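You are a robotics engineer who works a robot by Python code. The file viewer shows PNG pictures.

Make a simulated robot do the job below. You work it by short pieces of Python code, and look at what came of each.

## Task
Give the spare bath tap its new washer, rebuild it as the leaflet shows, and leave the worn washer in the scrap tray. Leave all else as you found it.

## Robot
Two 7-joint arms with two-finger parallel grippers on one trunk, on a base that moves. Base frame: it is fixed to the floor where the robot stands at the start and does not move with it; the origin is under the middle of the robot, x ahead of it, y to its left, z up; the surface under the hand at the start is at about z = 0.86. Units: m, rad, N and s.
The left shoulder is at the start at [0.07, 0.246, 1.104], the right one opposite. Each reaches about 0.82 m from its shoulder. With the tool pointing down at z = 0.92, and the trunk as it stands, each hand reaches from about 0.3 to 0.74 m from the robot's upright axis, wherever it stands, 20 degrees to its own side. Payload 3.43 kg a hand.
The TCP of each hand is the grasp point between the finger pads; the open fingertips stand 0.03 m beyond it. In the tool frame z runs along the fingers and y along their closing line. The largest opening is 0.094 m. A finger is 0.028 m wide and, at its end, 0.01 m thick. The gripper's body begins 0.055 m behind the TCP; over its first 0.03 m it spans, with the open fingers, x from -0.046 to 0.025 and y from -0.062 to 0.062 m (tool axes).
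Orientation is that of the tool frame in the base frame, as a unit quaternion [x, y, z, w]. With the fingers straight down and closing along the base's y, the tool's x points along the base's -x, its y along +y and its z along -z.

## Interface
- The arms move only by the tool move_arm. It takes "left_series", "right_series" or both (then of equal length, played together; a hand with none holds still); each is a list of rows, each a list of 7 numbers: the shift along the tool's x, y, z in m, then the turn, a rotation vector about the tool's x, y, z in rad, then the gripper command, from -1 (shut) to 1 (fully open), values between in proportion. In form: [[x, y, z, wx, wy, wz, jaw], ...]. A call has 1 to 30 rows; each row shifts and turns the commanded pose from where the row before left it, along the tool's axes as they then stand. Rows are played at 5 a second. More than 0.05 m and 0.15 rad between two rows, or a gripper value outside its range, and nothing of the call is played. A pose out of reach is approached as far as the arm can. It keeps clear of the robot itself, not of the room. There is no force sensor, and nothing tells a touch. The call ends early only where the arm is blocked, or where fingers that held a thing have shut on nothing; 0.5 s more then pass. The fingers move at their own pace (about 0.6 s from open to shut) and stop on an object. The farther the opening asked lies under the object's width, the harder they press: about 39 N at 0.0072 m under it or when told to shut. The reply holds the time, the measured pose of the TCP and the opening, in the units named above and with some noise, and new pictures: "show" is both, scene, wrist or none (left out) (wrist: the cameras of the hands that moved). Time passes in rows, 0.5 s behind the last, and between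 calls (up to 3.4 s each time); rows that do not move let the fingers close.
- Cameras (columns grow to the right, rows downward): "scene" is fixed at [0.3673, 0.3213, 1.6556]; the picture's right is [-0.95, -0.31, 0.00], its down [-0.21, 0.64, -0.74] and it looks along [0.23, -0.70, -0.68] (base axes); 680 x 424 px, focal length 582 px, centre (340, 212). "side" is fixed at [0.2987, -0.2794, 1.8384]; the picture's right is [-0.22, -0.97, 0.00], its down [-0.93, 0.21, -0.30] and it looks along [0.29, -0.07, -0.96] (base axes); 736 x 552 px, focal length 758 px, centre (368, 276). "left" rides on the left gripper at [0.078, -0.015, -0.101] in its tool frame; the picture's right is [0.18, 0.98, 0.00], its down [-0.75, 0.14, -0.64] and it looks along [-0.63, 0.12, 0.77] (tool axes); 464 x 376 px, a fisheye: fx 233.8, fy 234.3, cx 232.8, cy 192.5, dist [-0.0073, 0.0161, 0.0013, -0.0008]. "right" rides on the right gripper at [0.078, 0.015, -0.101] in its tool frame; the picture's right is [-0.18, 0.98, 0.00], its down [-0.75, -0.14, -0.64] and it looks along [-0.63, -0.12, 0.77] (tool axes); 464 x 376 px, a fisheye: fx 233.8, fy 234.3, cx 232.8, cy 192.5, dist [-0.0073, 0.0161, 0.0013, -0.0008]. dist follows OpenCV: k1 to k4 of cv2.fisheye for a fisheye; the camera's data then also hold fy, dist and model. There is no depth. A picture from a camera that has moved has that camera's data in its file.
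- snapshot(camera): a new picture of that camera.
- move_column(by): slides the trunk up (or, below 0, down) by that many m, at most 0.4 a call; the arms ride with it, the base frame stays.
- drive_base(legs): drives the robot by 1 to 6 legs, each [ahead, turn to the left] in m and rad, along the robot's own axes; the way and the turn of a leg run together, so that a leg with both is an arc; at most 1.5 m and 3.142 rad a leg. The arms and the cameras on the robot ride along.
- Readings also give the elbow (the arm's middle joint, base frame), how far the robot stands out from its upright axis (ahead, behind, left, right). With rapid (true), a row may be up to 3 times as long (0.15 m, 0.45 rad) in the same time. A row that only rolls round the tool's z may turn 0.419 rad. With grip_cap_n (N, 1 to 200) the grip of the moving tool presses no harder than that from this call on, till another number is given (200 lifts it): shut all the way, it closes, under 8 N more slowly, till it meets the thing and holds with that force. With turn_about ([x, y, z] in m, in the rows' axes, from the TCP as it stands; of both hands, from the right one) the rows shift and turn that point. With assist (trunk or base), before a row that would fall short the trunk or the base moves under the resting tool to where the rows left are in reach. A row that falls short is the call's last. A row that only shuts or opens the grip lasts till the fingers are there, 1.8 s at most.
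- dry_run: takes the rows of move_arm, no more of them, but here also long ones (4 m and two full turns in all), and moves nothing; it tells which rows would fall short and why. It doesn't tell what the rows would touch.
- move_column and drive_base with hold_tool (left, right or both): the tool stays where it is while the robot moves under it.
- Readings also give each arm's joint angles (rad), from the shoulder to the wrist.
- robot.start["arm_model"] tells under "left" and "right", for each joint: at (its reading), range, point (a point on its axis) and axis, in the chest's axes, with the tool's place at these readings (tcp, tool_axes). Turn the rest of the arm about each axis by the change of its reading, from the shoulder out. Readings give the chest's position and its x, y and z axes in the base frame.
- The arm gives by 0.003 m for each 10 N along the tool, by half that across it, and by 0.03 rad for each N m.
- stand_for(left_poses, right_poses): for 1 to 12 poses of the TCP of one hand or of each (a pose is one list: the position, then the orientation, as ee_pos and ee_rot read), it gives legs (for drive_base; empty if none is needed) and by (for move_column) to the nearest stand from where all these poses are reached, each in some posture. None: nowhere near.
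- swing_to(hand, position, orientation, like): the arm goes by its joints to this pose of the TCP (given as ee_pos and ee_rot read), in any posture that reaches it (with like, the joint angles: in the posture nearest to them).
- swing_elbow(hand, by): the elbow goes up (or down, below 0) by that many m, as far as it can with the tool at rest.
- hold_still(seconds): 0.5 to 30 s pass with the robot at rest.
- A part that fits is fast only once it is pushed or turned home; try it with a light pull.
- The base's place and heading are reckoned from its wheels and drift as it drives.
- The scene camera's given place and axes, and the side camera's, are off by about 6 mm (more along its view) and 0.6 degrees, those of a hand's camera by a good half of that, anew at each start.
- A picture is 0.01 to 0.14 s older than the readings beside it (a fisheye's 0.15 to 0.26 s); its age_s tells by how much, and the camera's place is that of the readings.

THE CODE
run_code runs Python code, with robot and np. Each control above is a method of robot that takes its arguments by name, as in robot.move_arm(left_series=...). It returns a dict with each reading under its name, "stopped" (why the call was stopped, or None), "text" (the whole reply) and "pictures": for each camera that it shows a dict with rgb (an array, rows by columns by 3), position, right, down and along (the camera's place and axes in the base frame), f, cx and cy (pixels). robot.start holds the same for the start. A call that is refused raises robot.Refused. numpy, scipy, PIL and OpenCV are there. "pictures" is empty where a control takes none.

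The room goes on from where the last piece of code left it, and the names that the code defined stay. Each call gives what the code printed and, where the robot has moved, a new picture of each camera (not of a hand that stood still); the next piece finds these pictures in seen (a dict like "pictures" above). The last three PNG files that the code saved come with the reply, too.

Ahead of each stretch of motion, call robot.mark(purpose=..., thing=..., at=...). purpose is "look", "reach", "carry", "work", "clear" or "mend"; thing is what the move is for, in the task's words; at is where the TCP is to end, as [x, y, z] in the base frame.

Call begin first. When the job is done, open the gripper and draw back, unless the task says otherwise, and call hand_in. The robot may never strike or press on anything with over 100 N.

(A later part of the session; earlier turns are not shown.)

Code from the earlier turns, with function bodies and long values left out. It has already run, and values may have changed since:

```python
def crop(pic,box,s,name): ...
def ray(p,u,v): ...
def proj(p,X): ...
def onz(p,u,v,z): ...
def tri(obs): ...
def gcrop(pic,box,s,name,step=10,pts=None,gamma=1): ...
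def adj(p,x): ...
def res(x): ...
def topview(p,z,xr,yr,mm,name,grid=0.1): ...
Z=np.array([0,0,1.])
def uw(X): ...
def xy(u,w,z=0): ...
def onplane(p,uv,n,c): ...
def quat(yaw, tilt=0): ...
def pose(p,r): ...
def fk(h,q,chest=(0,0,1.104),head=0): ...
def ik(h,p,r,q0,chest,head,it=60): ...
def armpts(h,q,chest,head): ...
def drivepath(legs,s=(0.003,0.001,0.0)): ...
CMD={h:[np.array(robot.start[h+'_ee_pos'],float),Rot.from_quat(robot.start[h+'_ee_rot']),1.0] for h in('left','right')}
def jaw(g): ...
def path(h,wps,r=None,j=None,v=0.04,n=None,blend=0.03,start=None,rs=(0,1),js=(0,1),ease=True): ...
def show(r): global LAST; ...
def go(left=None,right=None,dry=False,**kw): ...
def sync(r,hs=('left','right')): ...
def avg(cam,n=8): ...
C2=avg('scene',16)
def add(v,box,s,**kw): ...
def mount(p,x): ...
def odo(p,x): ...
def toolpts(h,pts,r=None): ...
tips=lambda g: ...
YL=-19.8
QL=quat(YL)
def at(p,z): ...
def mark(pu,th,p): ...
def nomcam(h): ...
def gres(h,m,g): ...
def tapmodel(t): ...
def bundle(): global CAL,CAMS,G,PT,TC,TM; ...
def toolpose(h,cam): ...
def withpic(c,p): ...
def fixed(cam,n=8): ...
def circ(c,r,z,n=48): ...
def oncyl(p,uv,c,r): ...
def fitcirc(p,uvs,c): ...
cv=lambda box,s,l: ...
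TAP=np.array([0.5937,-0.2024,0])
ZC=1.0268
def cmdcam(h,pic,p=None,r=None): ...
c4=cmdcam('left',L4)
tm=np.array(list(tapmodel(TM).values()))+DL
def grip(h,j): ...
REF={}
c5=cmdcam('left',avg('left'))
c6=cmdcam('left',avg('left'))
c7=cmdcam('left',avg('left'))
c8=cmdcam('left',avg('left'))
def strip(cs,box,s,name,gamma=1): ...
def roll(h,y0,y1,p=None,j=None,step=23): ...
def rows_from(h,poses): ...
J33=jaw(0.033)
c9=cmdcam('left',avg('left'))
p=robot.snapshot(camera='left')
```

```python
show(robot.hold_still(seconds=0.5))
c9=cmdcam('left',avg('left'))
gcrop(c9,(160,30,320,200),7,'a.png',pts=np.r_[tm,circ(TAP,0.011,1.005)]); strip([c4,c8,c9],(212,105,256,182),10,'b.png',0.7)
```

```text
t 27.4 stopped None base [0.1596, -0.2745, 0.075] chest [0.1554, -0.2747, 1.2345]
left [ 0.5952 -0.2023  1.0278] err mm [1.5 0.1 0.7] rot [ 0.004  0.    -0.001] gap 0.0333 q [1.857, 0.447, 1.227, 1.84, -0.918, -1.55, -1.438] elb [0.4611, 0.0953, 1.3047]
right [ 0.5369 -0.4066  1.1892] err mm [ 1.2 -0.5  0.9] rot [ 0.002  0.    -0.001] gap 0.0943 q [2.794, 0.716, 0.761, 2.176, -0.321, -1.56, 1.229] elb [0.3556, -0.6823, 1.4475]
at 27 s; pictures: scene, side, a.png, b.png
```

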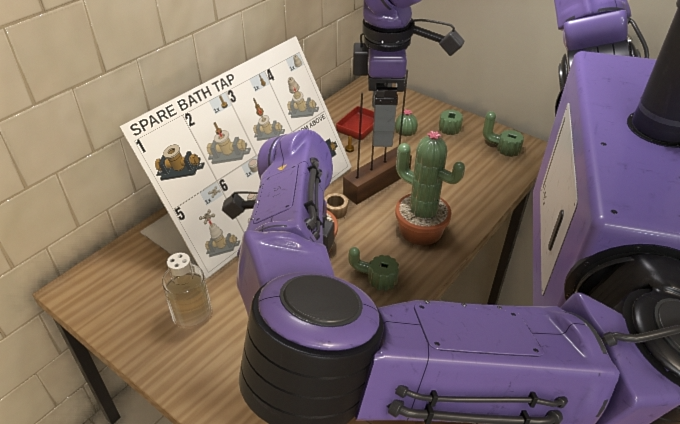

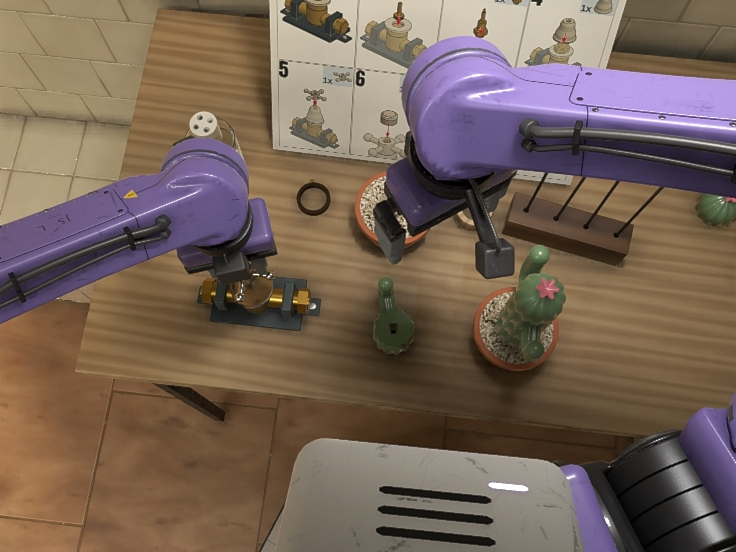

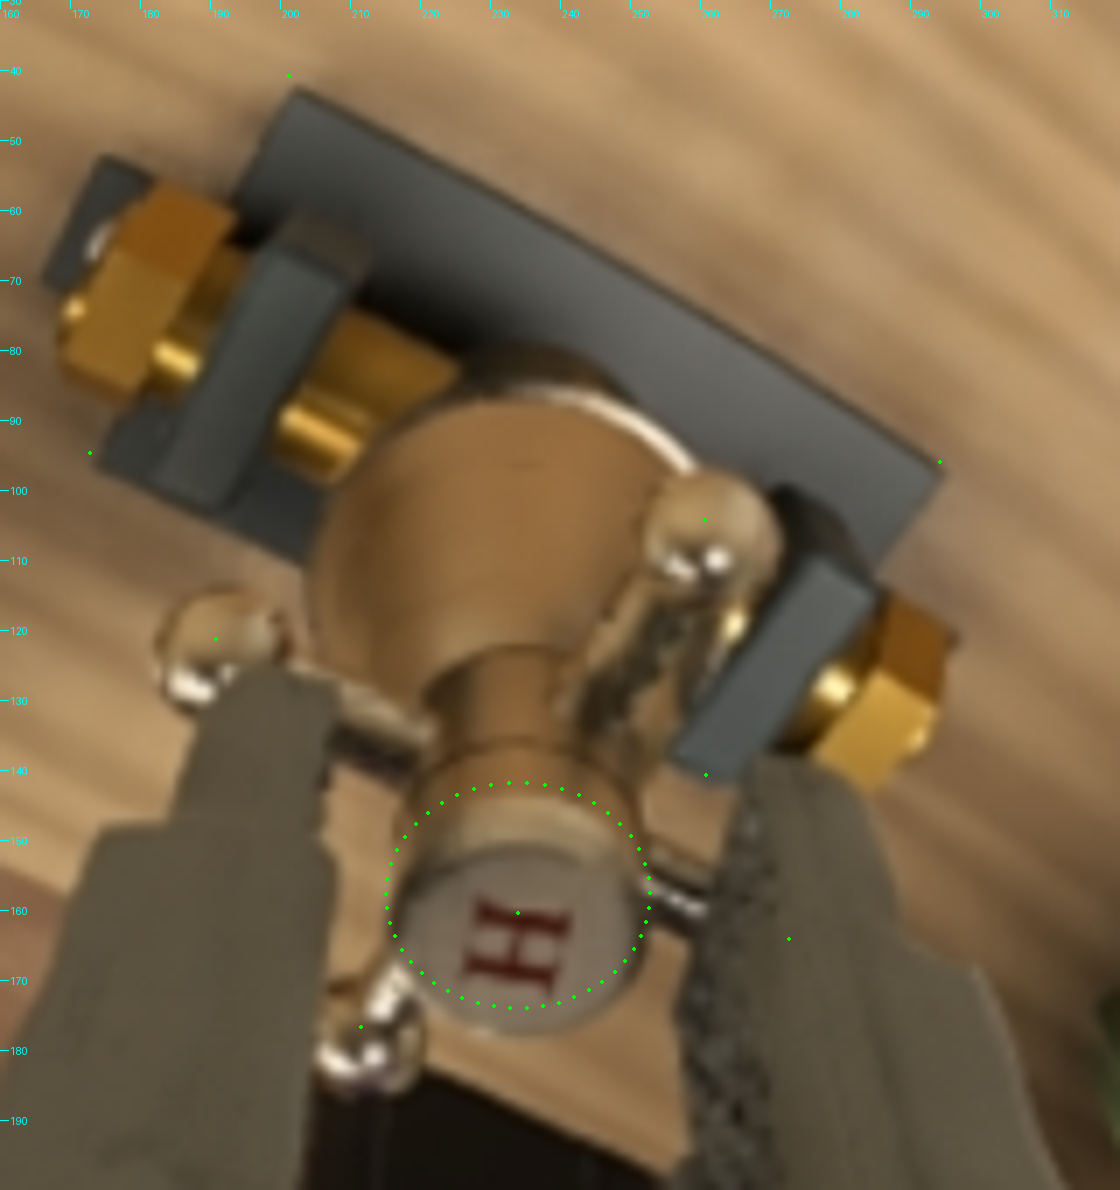

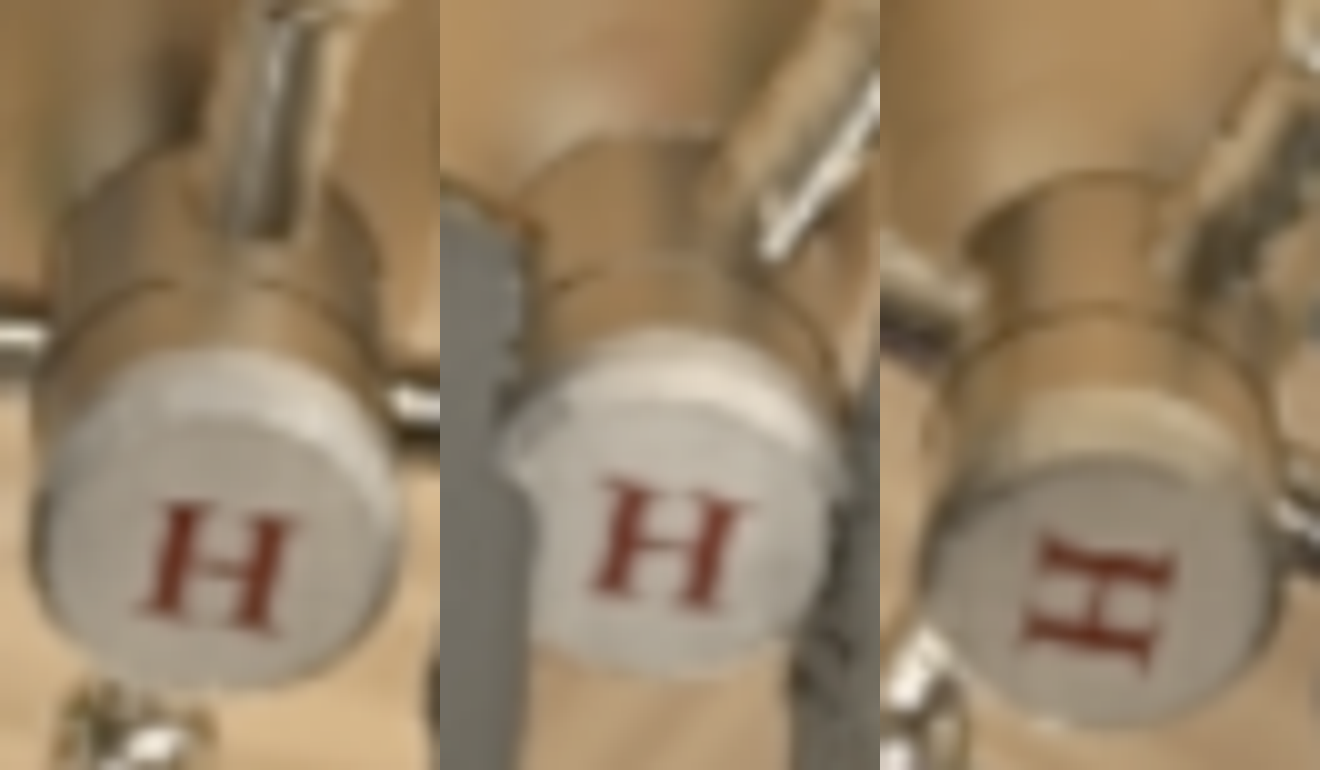

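```python
TAP0=TAP.copy(); TAP=np.array([0.5921,-0.2028,0]); tm=tm+TAP-TAP0-0.0008*Z
mark('work','cap of the spare bath tap',at(TAP,ZC+0.0025))
z0=ZC-0.0005
ps=[[at(TAP,z0),quat(YL-160),J33],[at(TAP,z0),quat(YL-160),-1],[at(TAP,z0+0.003),quat(YL-152),-1]]+roll('left',-152,-6,at(TAP,z0+0.003),-1,step=19)+[[at(TAP,z0+0.003),QL,-1]]
r=go(ps,grip_cap_n=35)
c11=cmdcam('left',avg('left'))
gcrop(c11,(160,30,320,200),7,'a.png',pts=tm); strip([REF['cap'],c9,c11],(212,105,256,182),10,'b.png',0.7)
```

```text
t 30.5 stopped None base [0.1596, -0.2745, 0.075] chest [0.1561, -0.2743, 1.2344]
left [ 0.5919 -0.2018  1.0295] err mm [-0.2  1.   0.2] rot [-0.002  0.002 -0.   ] gap 0.0203 q [2.318, 0.155, 0.747, 1.847, -0.555, -1.037, 0.946] elb [0.433, 0.0177, 1.4127]
right [ 0.5373 -0.4066  1.1892] err mm [ 1.6 -0.5  0.9] rot [ 0.     0.    -0.001] gap 0.0943 q [2.796, 0.716, 0.761, 2.175, -0.319, -1.562, 1.229] elb [0.3531, -0.6834, 1.4433]
at 30 s; pictures: scene, left, side, a.png, b.png
```

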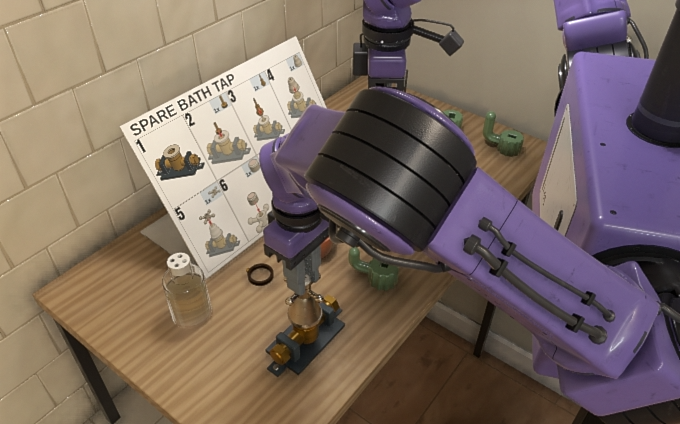

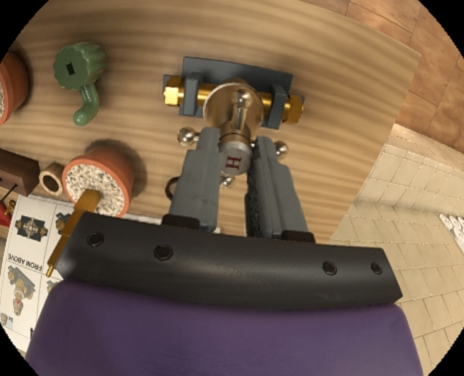

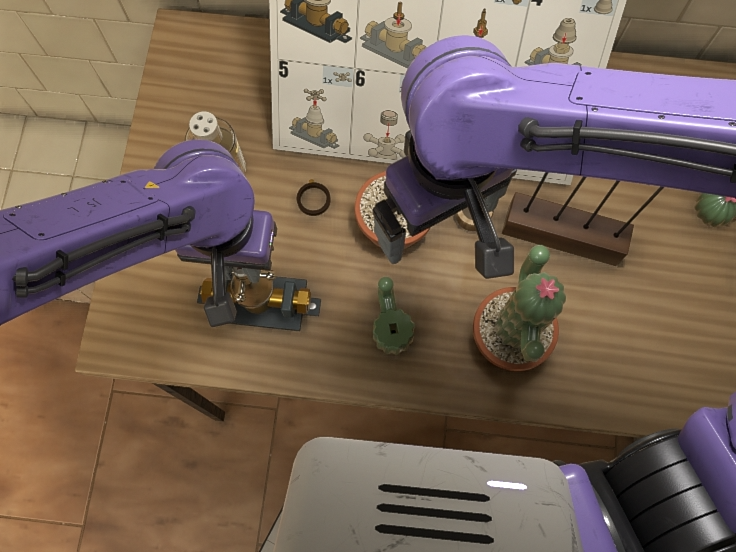

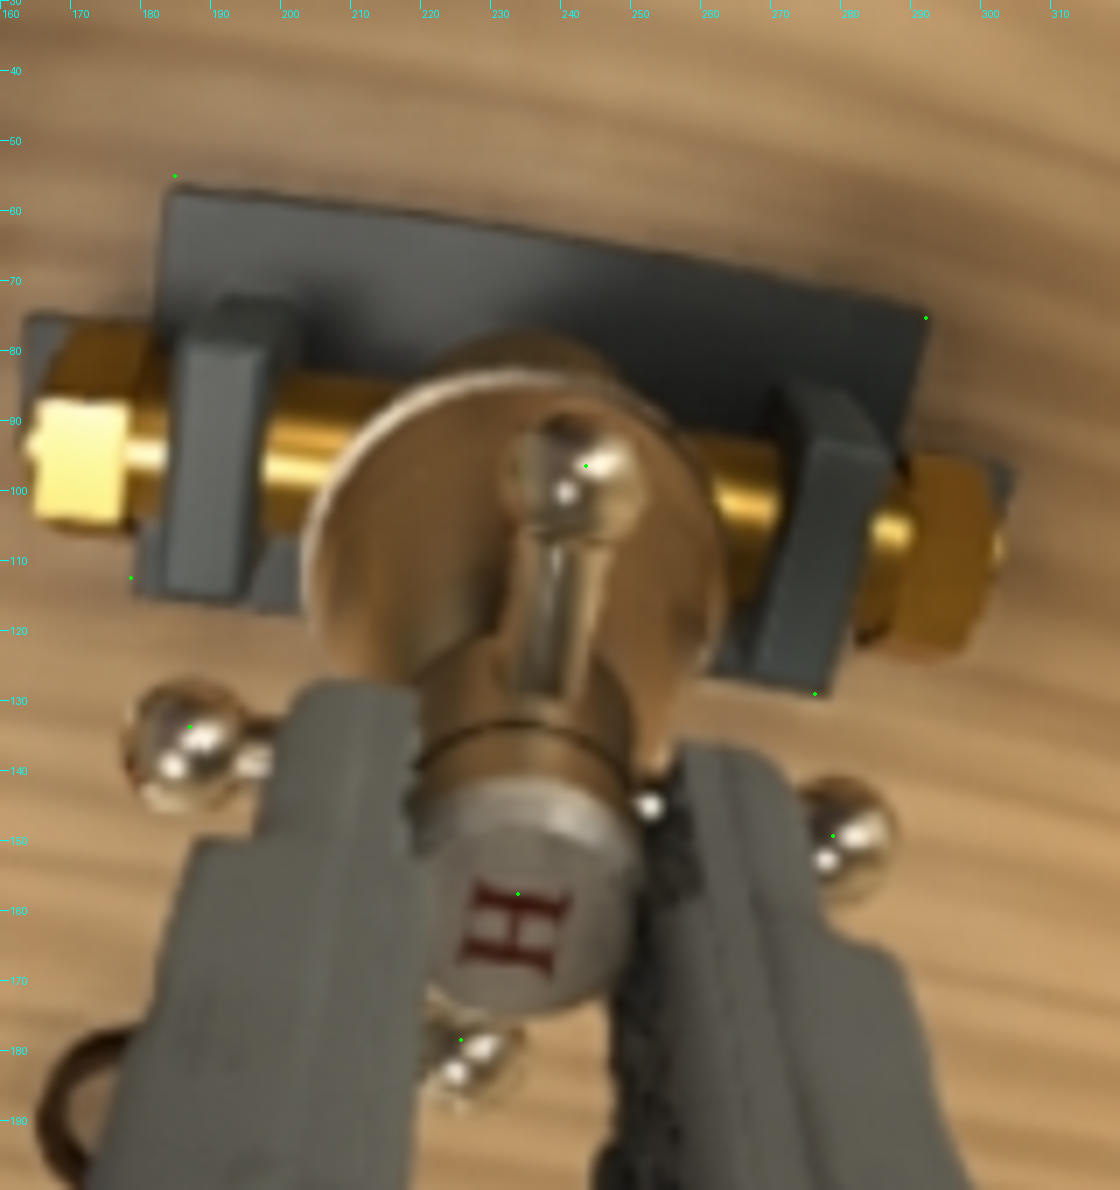

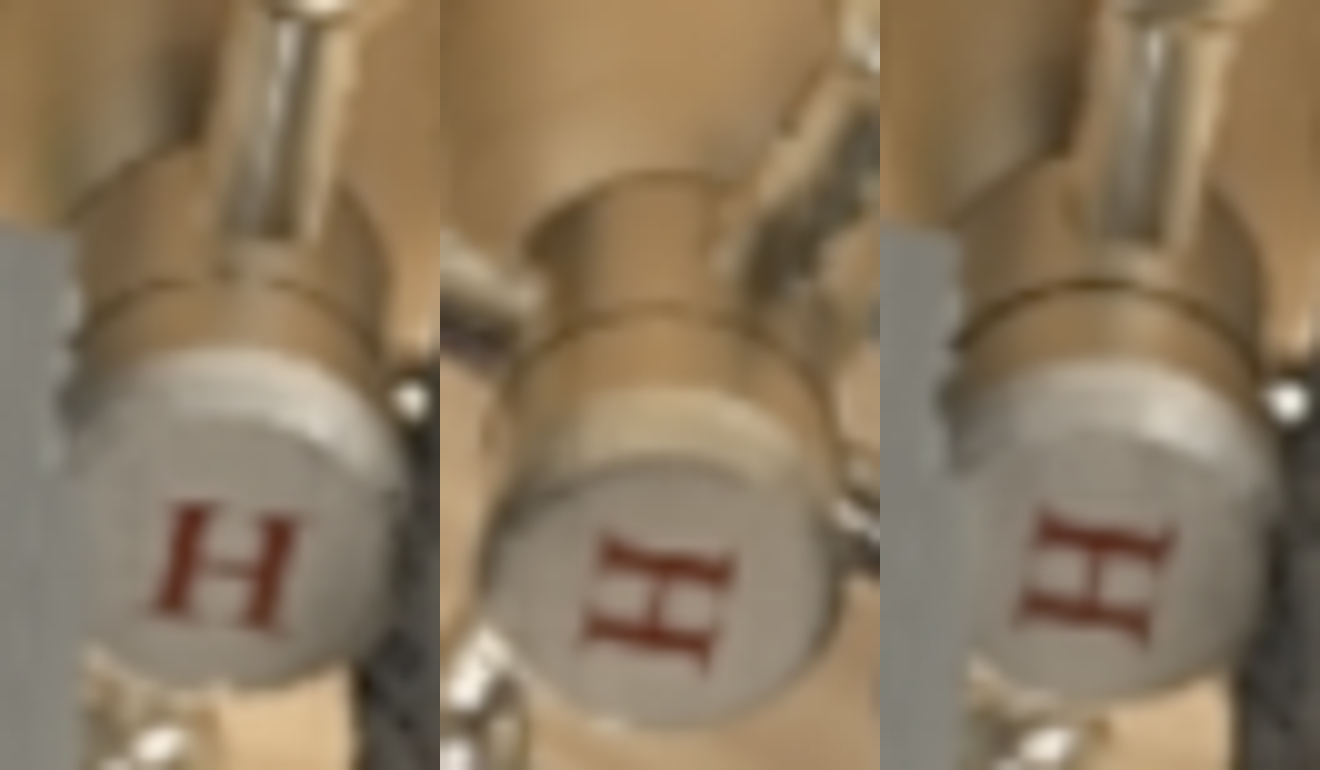

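```python
z1=ZC+0.0055
mark('work','cap of the spare bath tap',at(TAP,z1))
r=go([[at(TAP,z1),quat(YL+8),-1]]+roll('left',8,125,at(TAP,z1),-1,step=19)+roll('left',125,130,at(TAP,z1),-1))
c12=cmdcam('left',avg('left'))
gcrop(c12,(160,30,320,200),7,'a.png',pts=tm); strip([REF['cap'],c11,c12],(212,105,256,182),10,'b.png',0.7); strip([C2,fixed('scene')],(288,262,318,304),18,'c.png')
```

```text
t 32.6 stopped None base [0.1596, -0.2745, 0.075] chest [0.1556, -0.2756, 1.2336]
left [ 0.592  -0.2019  1.03  ] err mm [-0.1  0.9 -2.3] rot [-0.001  0.006  0.003] gap 0.0203 q [2.608, -0.291, 0.424, 1.845, 0.236, -0.812, 2.553] elb [0.376, -0.1068, 1.4544]
right [ 0.5374 -0.4062  1.1893] err mm [ 1.7 -0.1  1. ] rot [-0.     0.002 -0.001] gap 0.0943 q [2.794, 0.716, 0.761, 2.176, -0.323, -1.56, 1.229] elb [0.3554, -0.6816, 1.448]
at 33 s; pictures: scene, left, side, a.png, b.png, c.png
```

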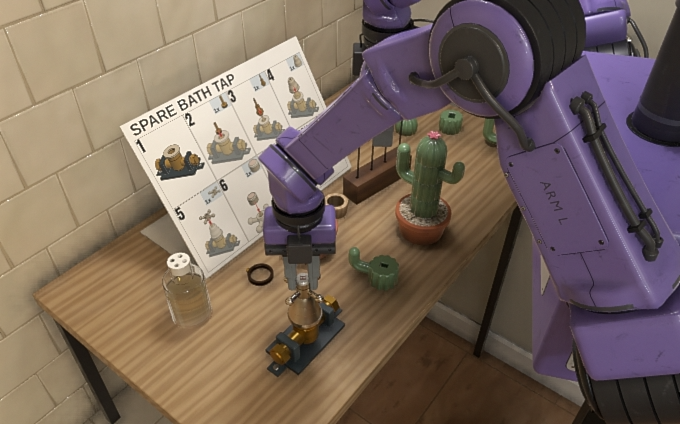

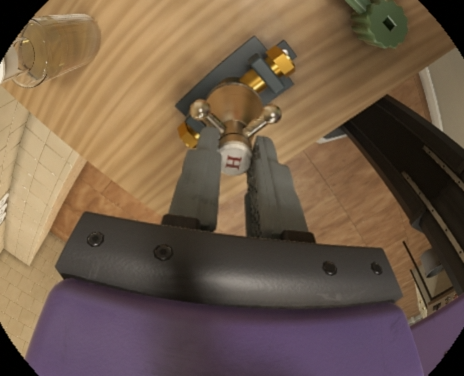

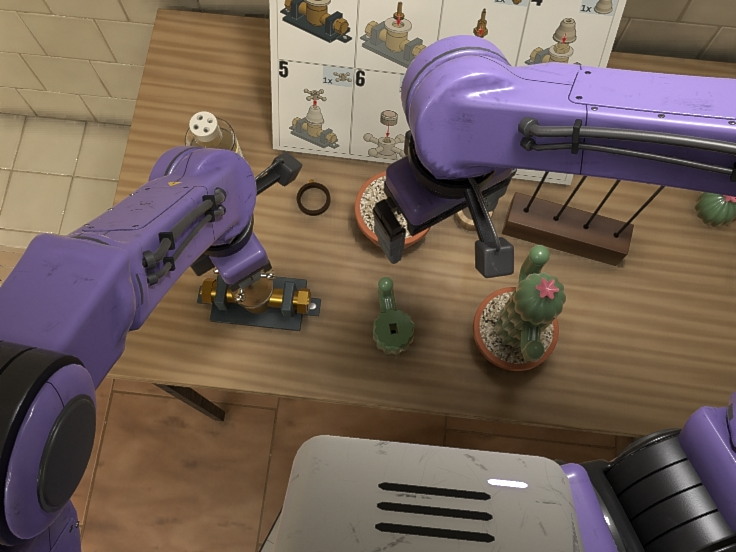

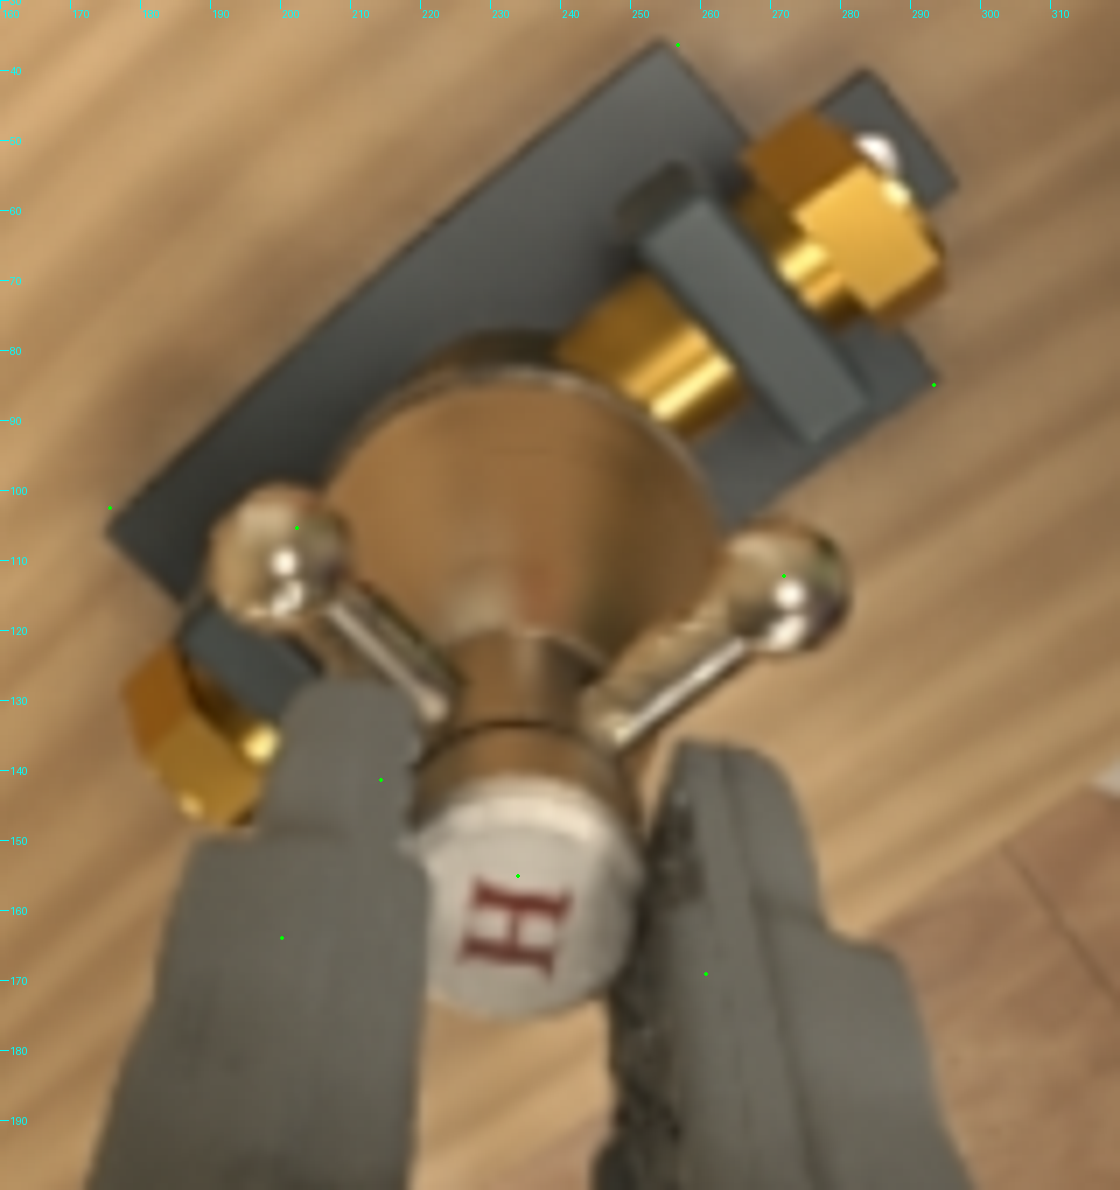

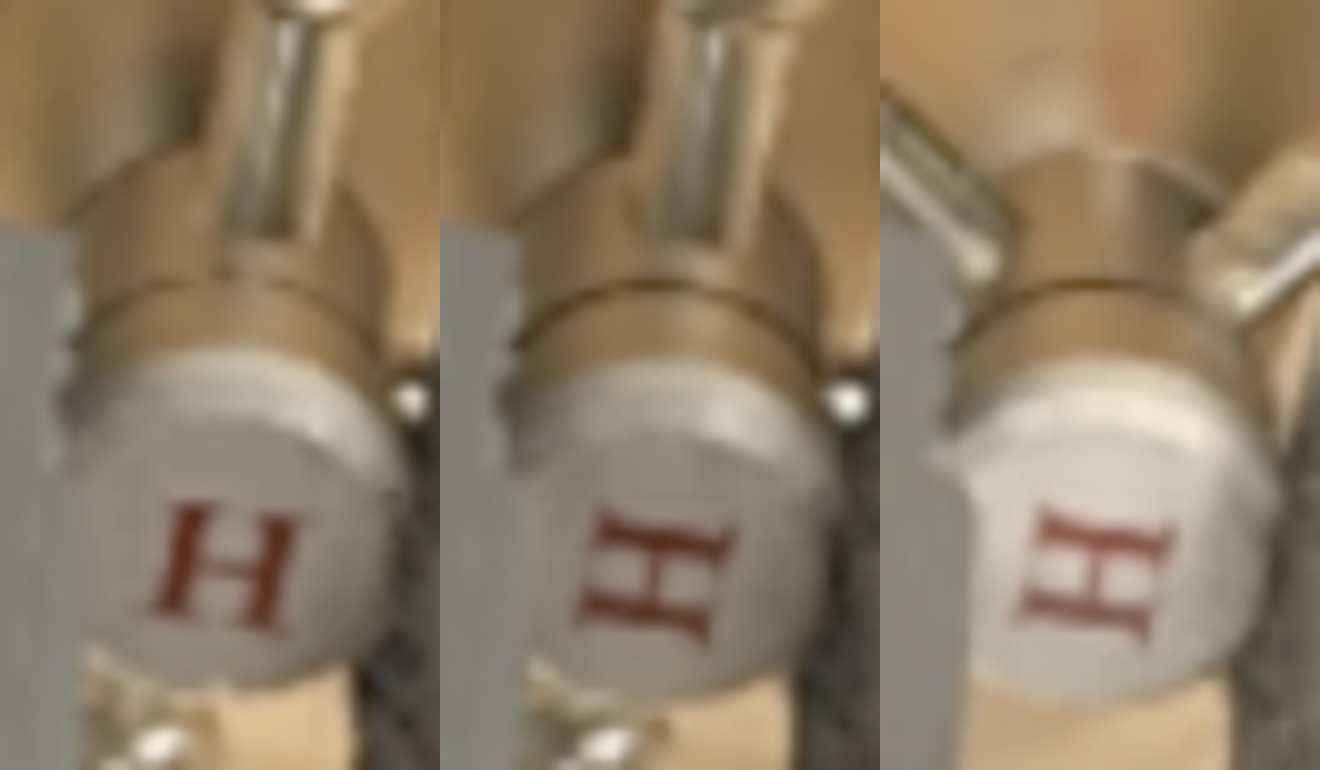

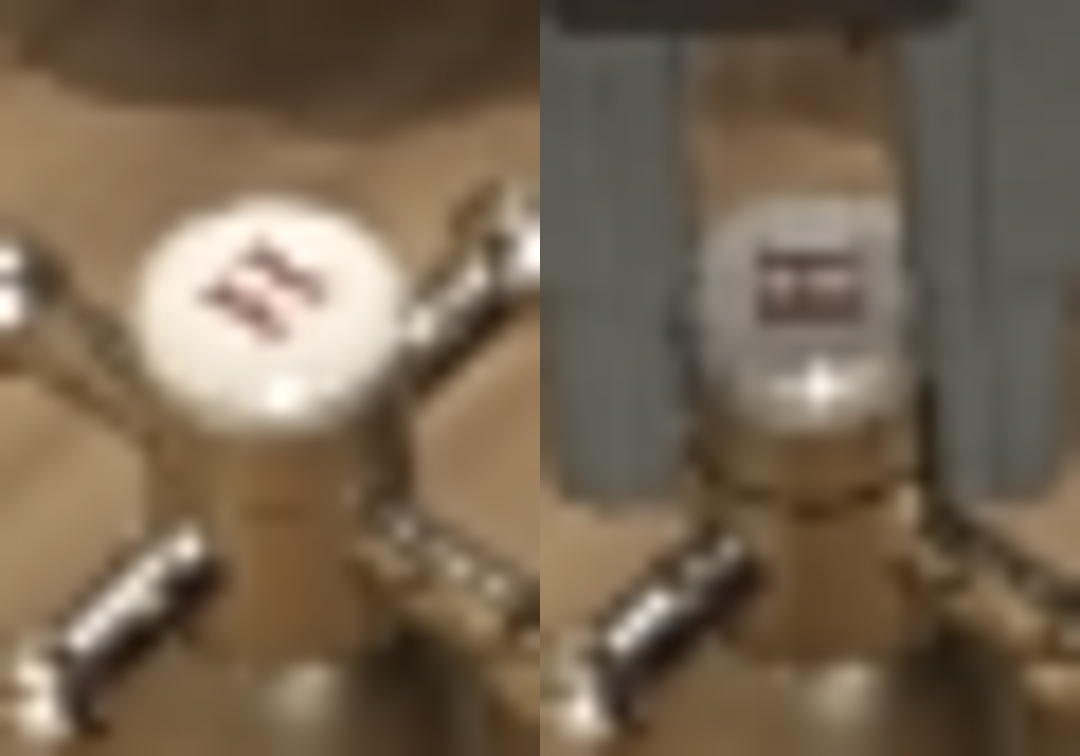

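```python
def gapdark(c,y0):
    out=[]
    for x in range(222,247):
        col=c['rgb'][:,x].astype(float).mean(1); yc=y0+0.038*(x-234.5)**2+0.1*(x-234.5); a=int(round(yc))
        i=a-2+np.argmin([col[k]-0.5*(col[k-2]+col[k+2]) for k in range(a-2,a+3)])
        bg=np.linspace(col[i-2],col[i+2],5); out.append(((bg-col[i-2:i+3])/bg).sum())
    return np.array(out)
for n,c,y0 in [('0',c4,133),('0',REF['cap'],133),('0up',c5,132),('30',c6,130.5),('70',c7,131),('110',c8,131),('110b',c9,135.5),('270',c11,133),('400',c12,133)]:
    g=gapdark(c,y0); print(n,np.median(g).round(2),g.round(1))
Cn2=fixed('scene',24)
for x in range(299,308):
    print(x,C2['rgb'][270:277,x,2],C2['rgb'][283:293,x,2]); print('   ',Cn2['rgb'][270:277,x,2],Cn2['rgb'][283:293,x,2])
def hcen(c,box):
    a=c['rgb'][box[1]:box[3],box[0]:box[2]].astype(float); q=a[...,0]/a[...,1]; w=np.clip(1-a[...,1]/np.percentile(a[...,1],70)-0.05,0,1)
    Y,X=np.mgrid[box[1]:box[3],box[0]:box[2]]+.5; return np.array([(w*X).sum(),(w*Y).sum()])/w.sum()
print(hcen(C2,(298,275,307,281)),hcen(Cn2,(298,275,307,281)))
```

```text
0 0.32 [0.3 0.4 0.4 0.4 0.4 0.5 0.5 0.3 0.  0.1 0.1 0.1 0.1 0.1 0.1 0.3 0.4 0.5 0.3 0.3 0.3 0.3 0.4 0.4 0.4]
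0 0.38 [0.5 0.5 0.5 0.4 0.3 0.5 0.5 0.4 0.3 0.1 0.  0.3 0.4 0.3 0.1 0.1 0.2 0.4 0.5 0.4 0.4 0.4 0.4 0.4 0.5]
0up 0.32 [0.4 0.5 0.5 0.5 0.4 0.3 0.3 0.4 0.4 0.3 0.3 0.3 0.2 0.3 0.3 0.2 0.1 0.1 0.  0.1 0.1 0.3 0.3 0.4 0.5]
30 0.38 [1.3 0.7 0.4 0.4 0.4 0.4 0.3 0.3 0.3 0.4 0.4 0.4 0.4 0.4 0.4 0.4 0.3 0.2 0.3 0.4 0.5 0.8 0.5 0.4 0.4]
70 0.33 [0.3 0.3 0.4 0.3 0.4 0.4 0.3 0.4 0.3 0.3 0.8 1.1 0.9 0.1 0.2 0.3 0.3 0.2 0.2 0.3 0.4 0.3 0.3 0.3 0.3]
110 0.22 [0.2 0.4 0.6 0.4 0.3 0.3 0.1 0.  0.  0.  0.  0.1 0.1 0.1 0.1 0.1 0.  0.1 0.2 0.3 0.3 0.4 0.6 0.3 0.3]
110b 0.37 [0.5 0.5 0.5 0.3 0.4 0.4 0.5 0.5 0.4 0.3 0.3 0.4 0.4 0.3 0.3 0.2 0.2 0.3 0.4 0.4 0.3 0.4 0.4 0.4 0.3]
270 0.75 [0.6 0.8 0.8 0.8 0.8 0.8 0.8 0.6 0.7 0.8 0.9 0.9 0.8 0.8 0.8 0.6 0.7 0.7 0.6 0.6 0.7 0.8 0.8 0.6 0.5]
400 0.6 [0.6 0.6 0.6 0.6 0.7 0.7 0.6 0.7 0.8 0.9 0.8 0.9 0.8 0.8 0.7 0.6 0.5 0.4 0.4 0.4 0.3 0.4 0.3 0.3 0.3]
299 [ 77  80  82 101 191 226 230] [199 148 115  68  61  62  61  62  73  91]
    [ 73  76  84 110 134 133 128] [112  93  67  55  58  57  31  64  67  64]
300 [ 75  82  84 121 220 232 222] [198 163 130  75  67  68  71  77  75  75]
    [ 73  77  89 122 136 120  75] [125 105  86  60  60  62  34  60  73  72]
301 [ 78  84  96 165 232 223 172] [207 186 134  85  68  67  66  59  68  70]
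    [ 75  82  95 134 145 139  72] [158 122 104  58  51  54  44  47  58  58]
302 [ 82  86 100 183 227 181 118] [216 205 136  81  60  59  59  47  58  58]
    [ 81  86  96 135 143 141  63] [174 138 110  54  45  47  38  23  45  44]
303 [ 88  88  98 182 232 224 132] [242 233 143  77  56  56  55  44  54  54]
    [ 86  89  94 138 146 145  72] [231 170 115  55  46  49  39  21  45  44]
304 [ 90  88  91 163 230 236 221] [233 212 138  71  53  53  52  44  52  52]
    [ 89  88  93 142 149 143  78] [196 135  98  55  50  52  41  32  49  47]
305 [ 92  87  82 135 228 232 229] [210 168 122  62  51  52  52  51  52  51]
    [ 92  88  86 130 141 121  90] [159 123  84  51  49  52  26  41  49  47]
306 [ 88  83  75 108 212 231 227] [204 132  97  59  53  54  57  55  53  52]
    [ 94  90  89 132 139 122 115] [128 104  55  42  47  50  17  54  53  51]
307 [ 81  79  78  92 166 224 229] [160 111  64  53  54  60  75  59  56  61]
    [ 68  81  87 117 135 122 117] [103  90  62  60  63  45  55  74  67  63]
[302.6463 278.2178] [302.9619 278.3156]
at 33 s; pictures: none, as the robot has not moved
```

```python
mark('work','cap of the spare bath tap',at(TAP,ZC+0.011))
r=go(path('left',[at(TAP,ZC+0.011)],n=3,ease=False),grip_cap_n=40)
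c13=cmdcam('left',avg('left'))
strip([c11,c12,c13],(212,105,256,182),10,'b.png',0.7); strip([C2,Cn2,fixed('scene')],(288,262,318,304),15,'c.png')
```

```text
t 33.5 stopped None base [0.1596, -0.2745, 0.075] chest [0.1572, -0.2757, 1.2345]
left [ 0.5929 -0.2019  1.029 ] err mm [ 0.8  0.9 -8.8] rot [0.004 0.002 0.   ] gap 0.0203 q [2.613, -0.291, 0.426, 1.85, 0.237, -0.813, 2.553] elb [0.3758, -0.1065, 1.4567]
right [ 0.539  -0.4066  1.1888] err mm [ 3.3 -0.5  0.5] rot [ 0.002  0.002 -0.001] gap 0.0943 q [2.794, 0.716, 0.761, 2.176, -0.323, -1.56, 1.229] elb [0.3554, -0.6816, 1.448]
at 33 s; pictures: scene, side, b.png, c.png
```

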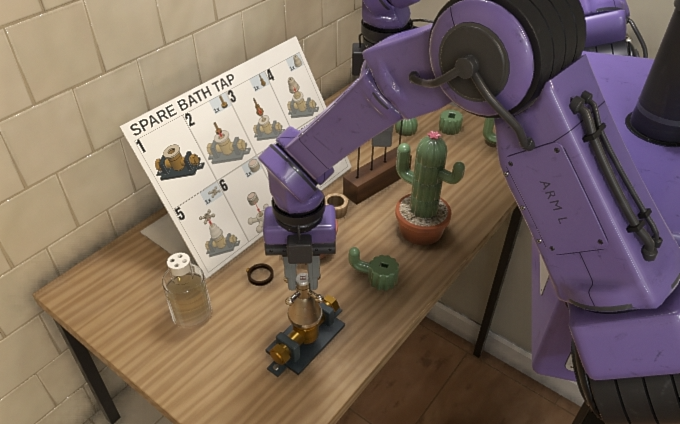

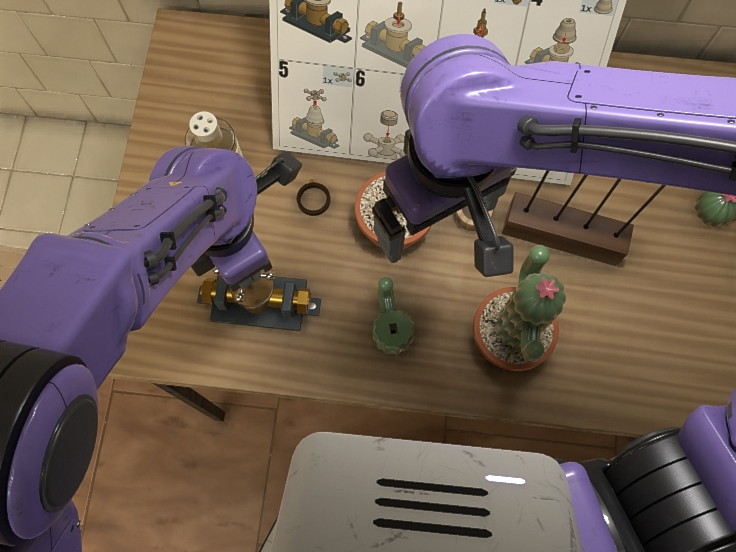

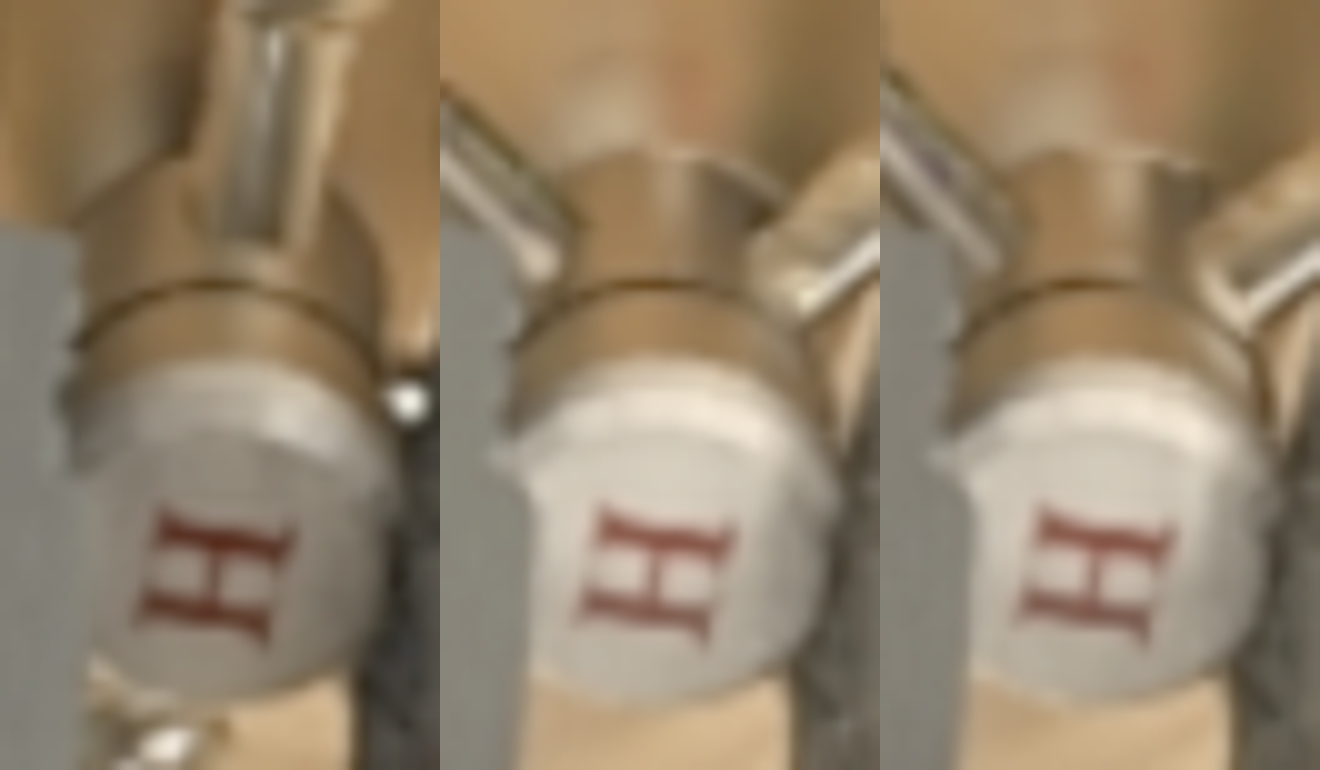

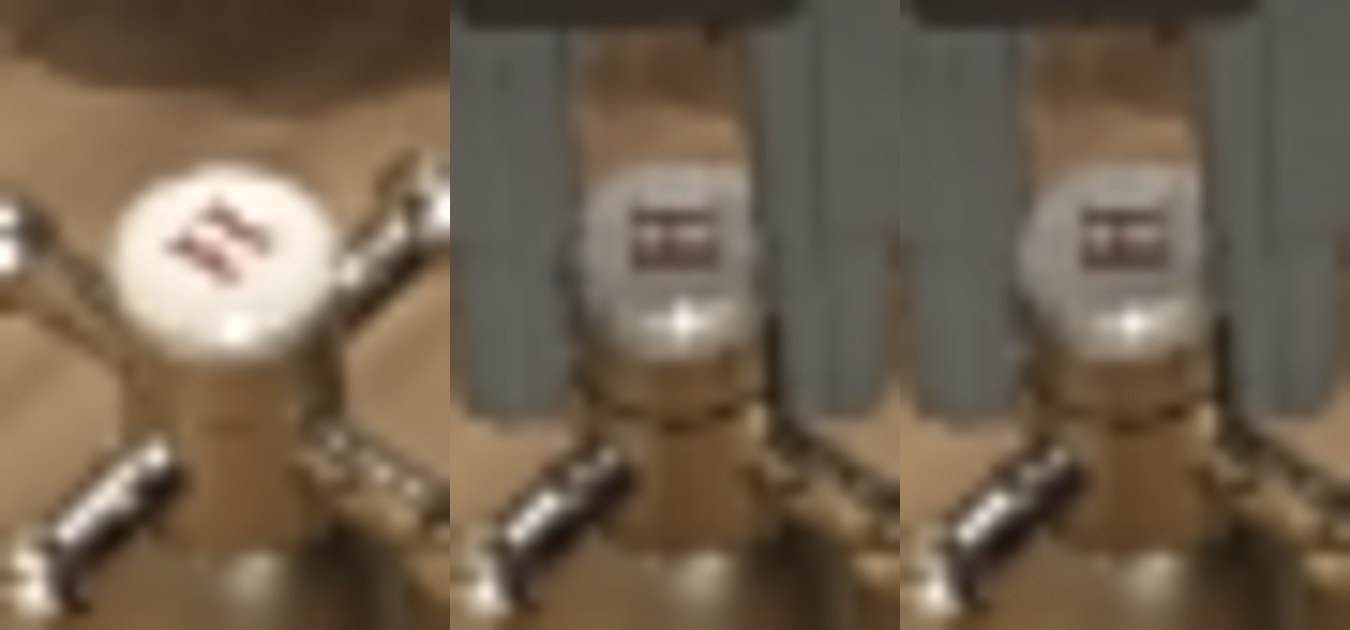

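```python
mark('work','cap of the spare bath tap',at(TAP,ZC+0.016))
r=go(path('left',[at(TAP,ZC+0.016)],n=4,ease=False))
c14=cmdcam('left',avg('left'))
strip([c12,c13,c14],(212,105,256,182),10,'b.png',0.7); strip([C2,Cn2,fixed('scene')],(288,262,318,304),15,'c.png')
```

```text
t 34.5 stopped None base [0.1596, -0.2745, 0.075] chest [0.1572, -0.2755, 1.2348]
left [ 0.5922 -0.2029  1.0353] err mm [ 0.1 -0.1 -7.5] rot [ 0.003  0.    -0.002] gap 0.0204 q [2.628, -0.288, 0.431, 1.852, 0.241, -0.827, 2.557] elb [0.3738, -0.1053, 1.4629]
right [ 0.5391 -0.4063  1.1888] err mm [ 3.4 -0.2  0.5] rot [ 0.002  0.002 -0.001] gap 0.0943 q [2.794, 0.716, 0.761, 2.178, -0.323, -1.56, 1.229] elb [0.3554, -0.6816, 1.448]
at 35 s; pictures: scene, left, side, b.png, c.png
```

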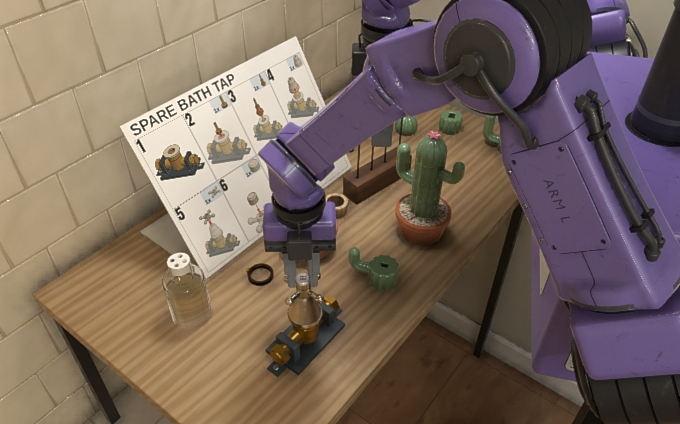

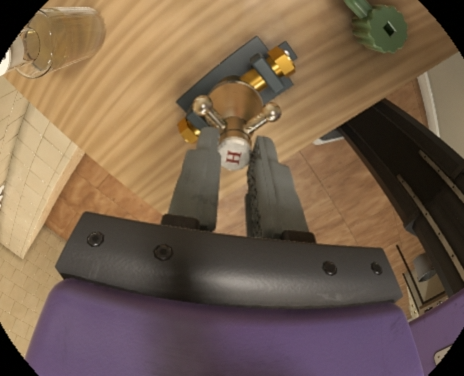

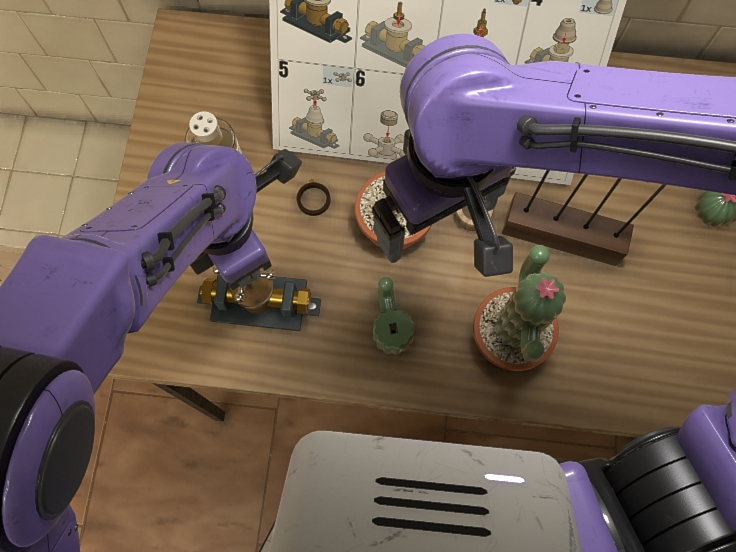

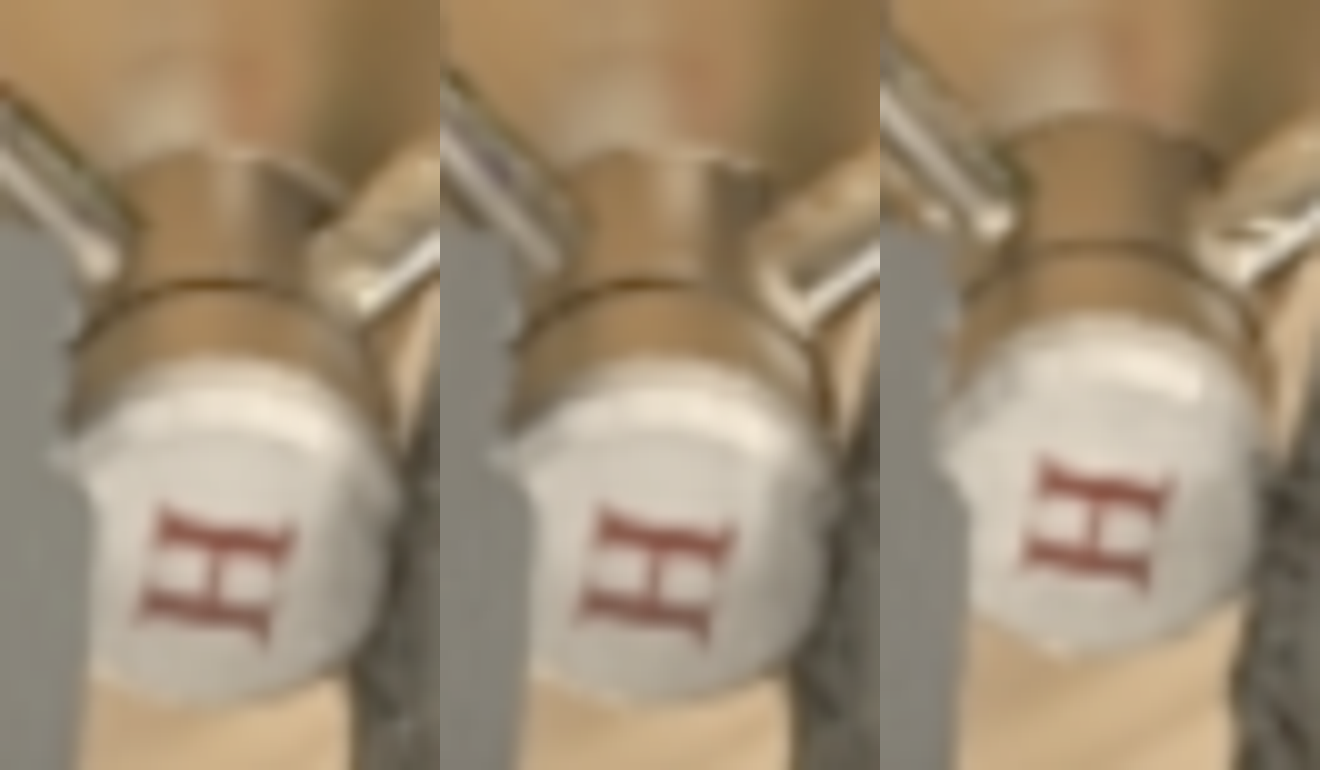

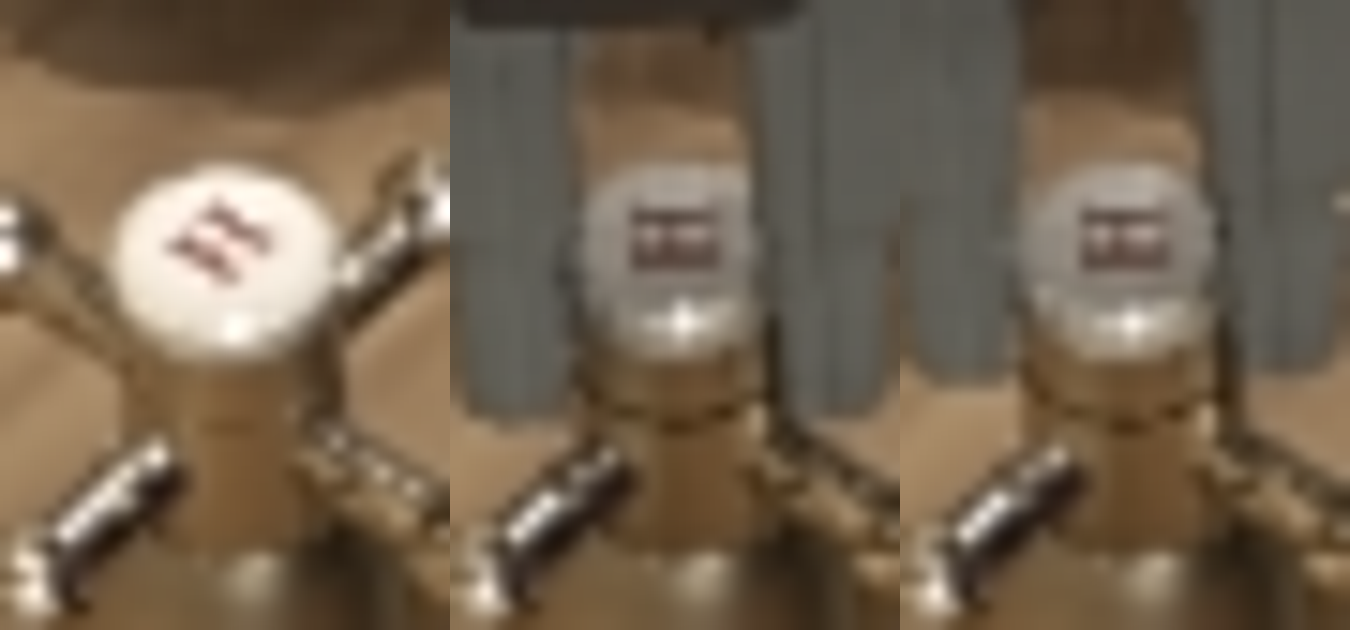

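```python
mark('work','cap of the spare bath tap',at(TAP,ZC+0.005))
z0=ZC+0.0002
r=go([[at(TAP,ZC+0.009),quat(YL+130),-1],[at(TAP,ZC+0.009),quat(YL+130),J33],[at(TAP,z0),quat(YL+122),J33]]+roll('left',122,-154,at(TAP,z0),J33)+roll('left',-154,-160,at(TAP,z0),J33))
ps=[[at(TAP,z0),quat(YL-160),-1],[at(TAP,z0+0.0045),quat(YL-152),-1]]+roll('left',-152,-6,at(TAP,z0+0.0045),-1,step=19)+[[at(TAP,z0+0.0045),QL,-1]]
r=go(ps)
c15=cmdcam('left',avg('left'))
gcrop(c15,(160,30,320,200),7,'a.png',pts=tm); strip([REF['cap'],c11,c15],(212,105,256,182),10,'b.png',0.7); print(gapdark(c15,133).round(1))
```

```text
t 38.4 stopped None base [0.1596, -0.2745, 0.075] chest [0.1544, -0.2749, 1.2355]
left [ 0.5919 -0.2031  1.028 ] err mm [-0.2 -0.3  1. ] rot [-0.     0.004  0.003] gap 0.0325 q [1.854, 0.445, 1.227, 1.841, -0.918, -1.548, -1.435] elb [0.4622, 0.092, 1.3002]
right [ 0.5367 -0.4059  1.189 ] err mm [1.  0.2 0.7] rot [ 0.002  0.    -0.001] gap 0.0943 q [2.793, 0.716, 0.761, 2.178, -0.325, -1.559, 1.229] elb [0.3554, -0.6816, 1.448]
t 41.3 stopped None base [0.1596, -0.2745, 0.075] chest [0.1564, -0.2746, 1.2343]
left [ 0.5924 -0.2014  1.0284] err mm [ 0.3  1.4 -3.1] rot [-0.004  0.003  0.002] gap 0.0209 q [2.318, 0.155, 0.747, 1.848, -0.557, -1.033, 0.948] elb [0.4274, 0.0165, 1.4164]
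right [ 0.5372 -0.4068  1.1904] err mm [ 1.5 -0.7  2.1] rot [ 0.     0.    -0.001] gap 0.0943 q [2.796, 0.716, 0.761, 2.176, -0.321, -1.562, 1.229] elb [0.356, -0.6856, 1.4464]
[1.  1.1 1.2 1.2 1.  1.1 1.2 1.1 1.  1.  1.  1.1 1.  1.  1.  1.  1.2 1.2 1.1 1.  1.  0.9 1.1 1.  0.8]
at 41 s; pictures: scene, left, side, a.png, b.png
```

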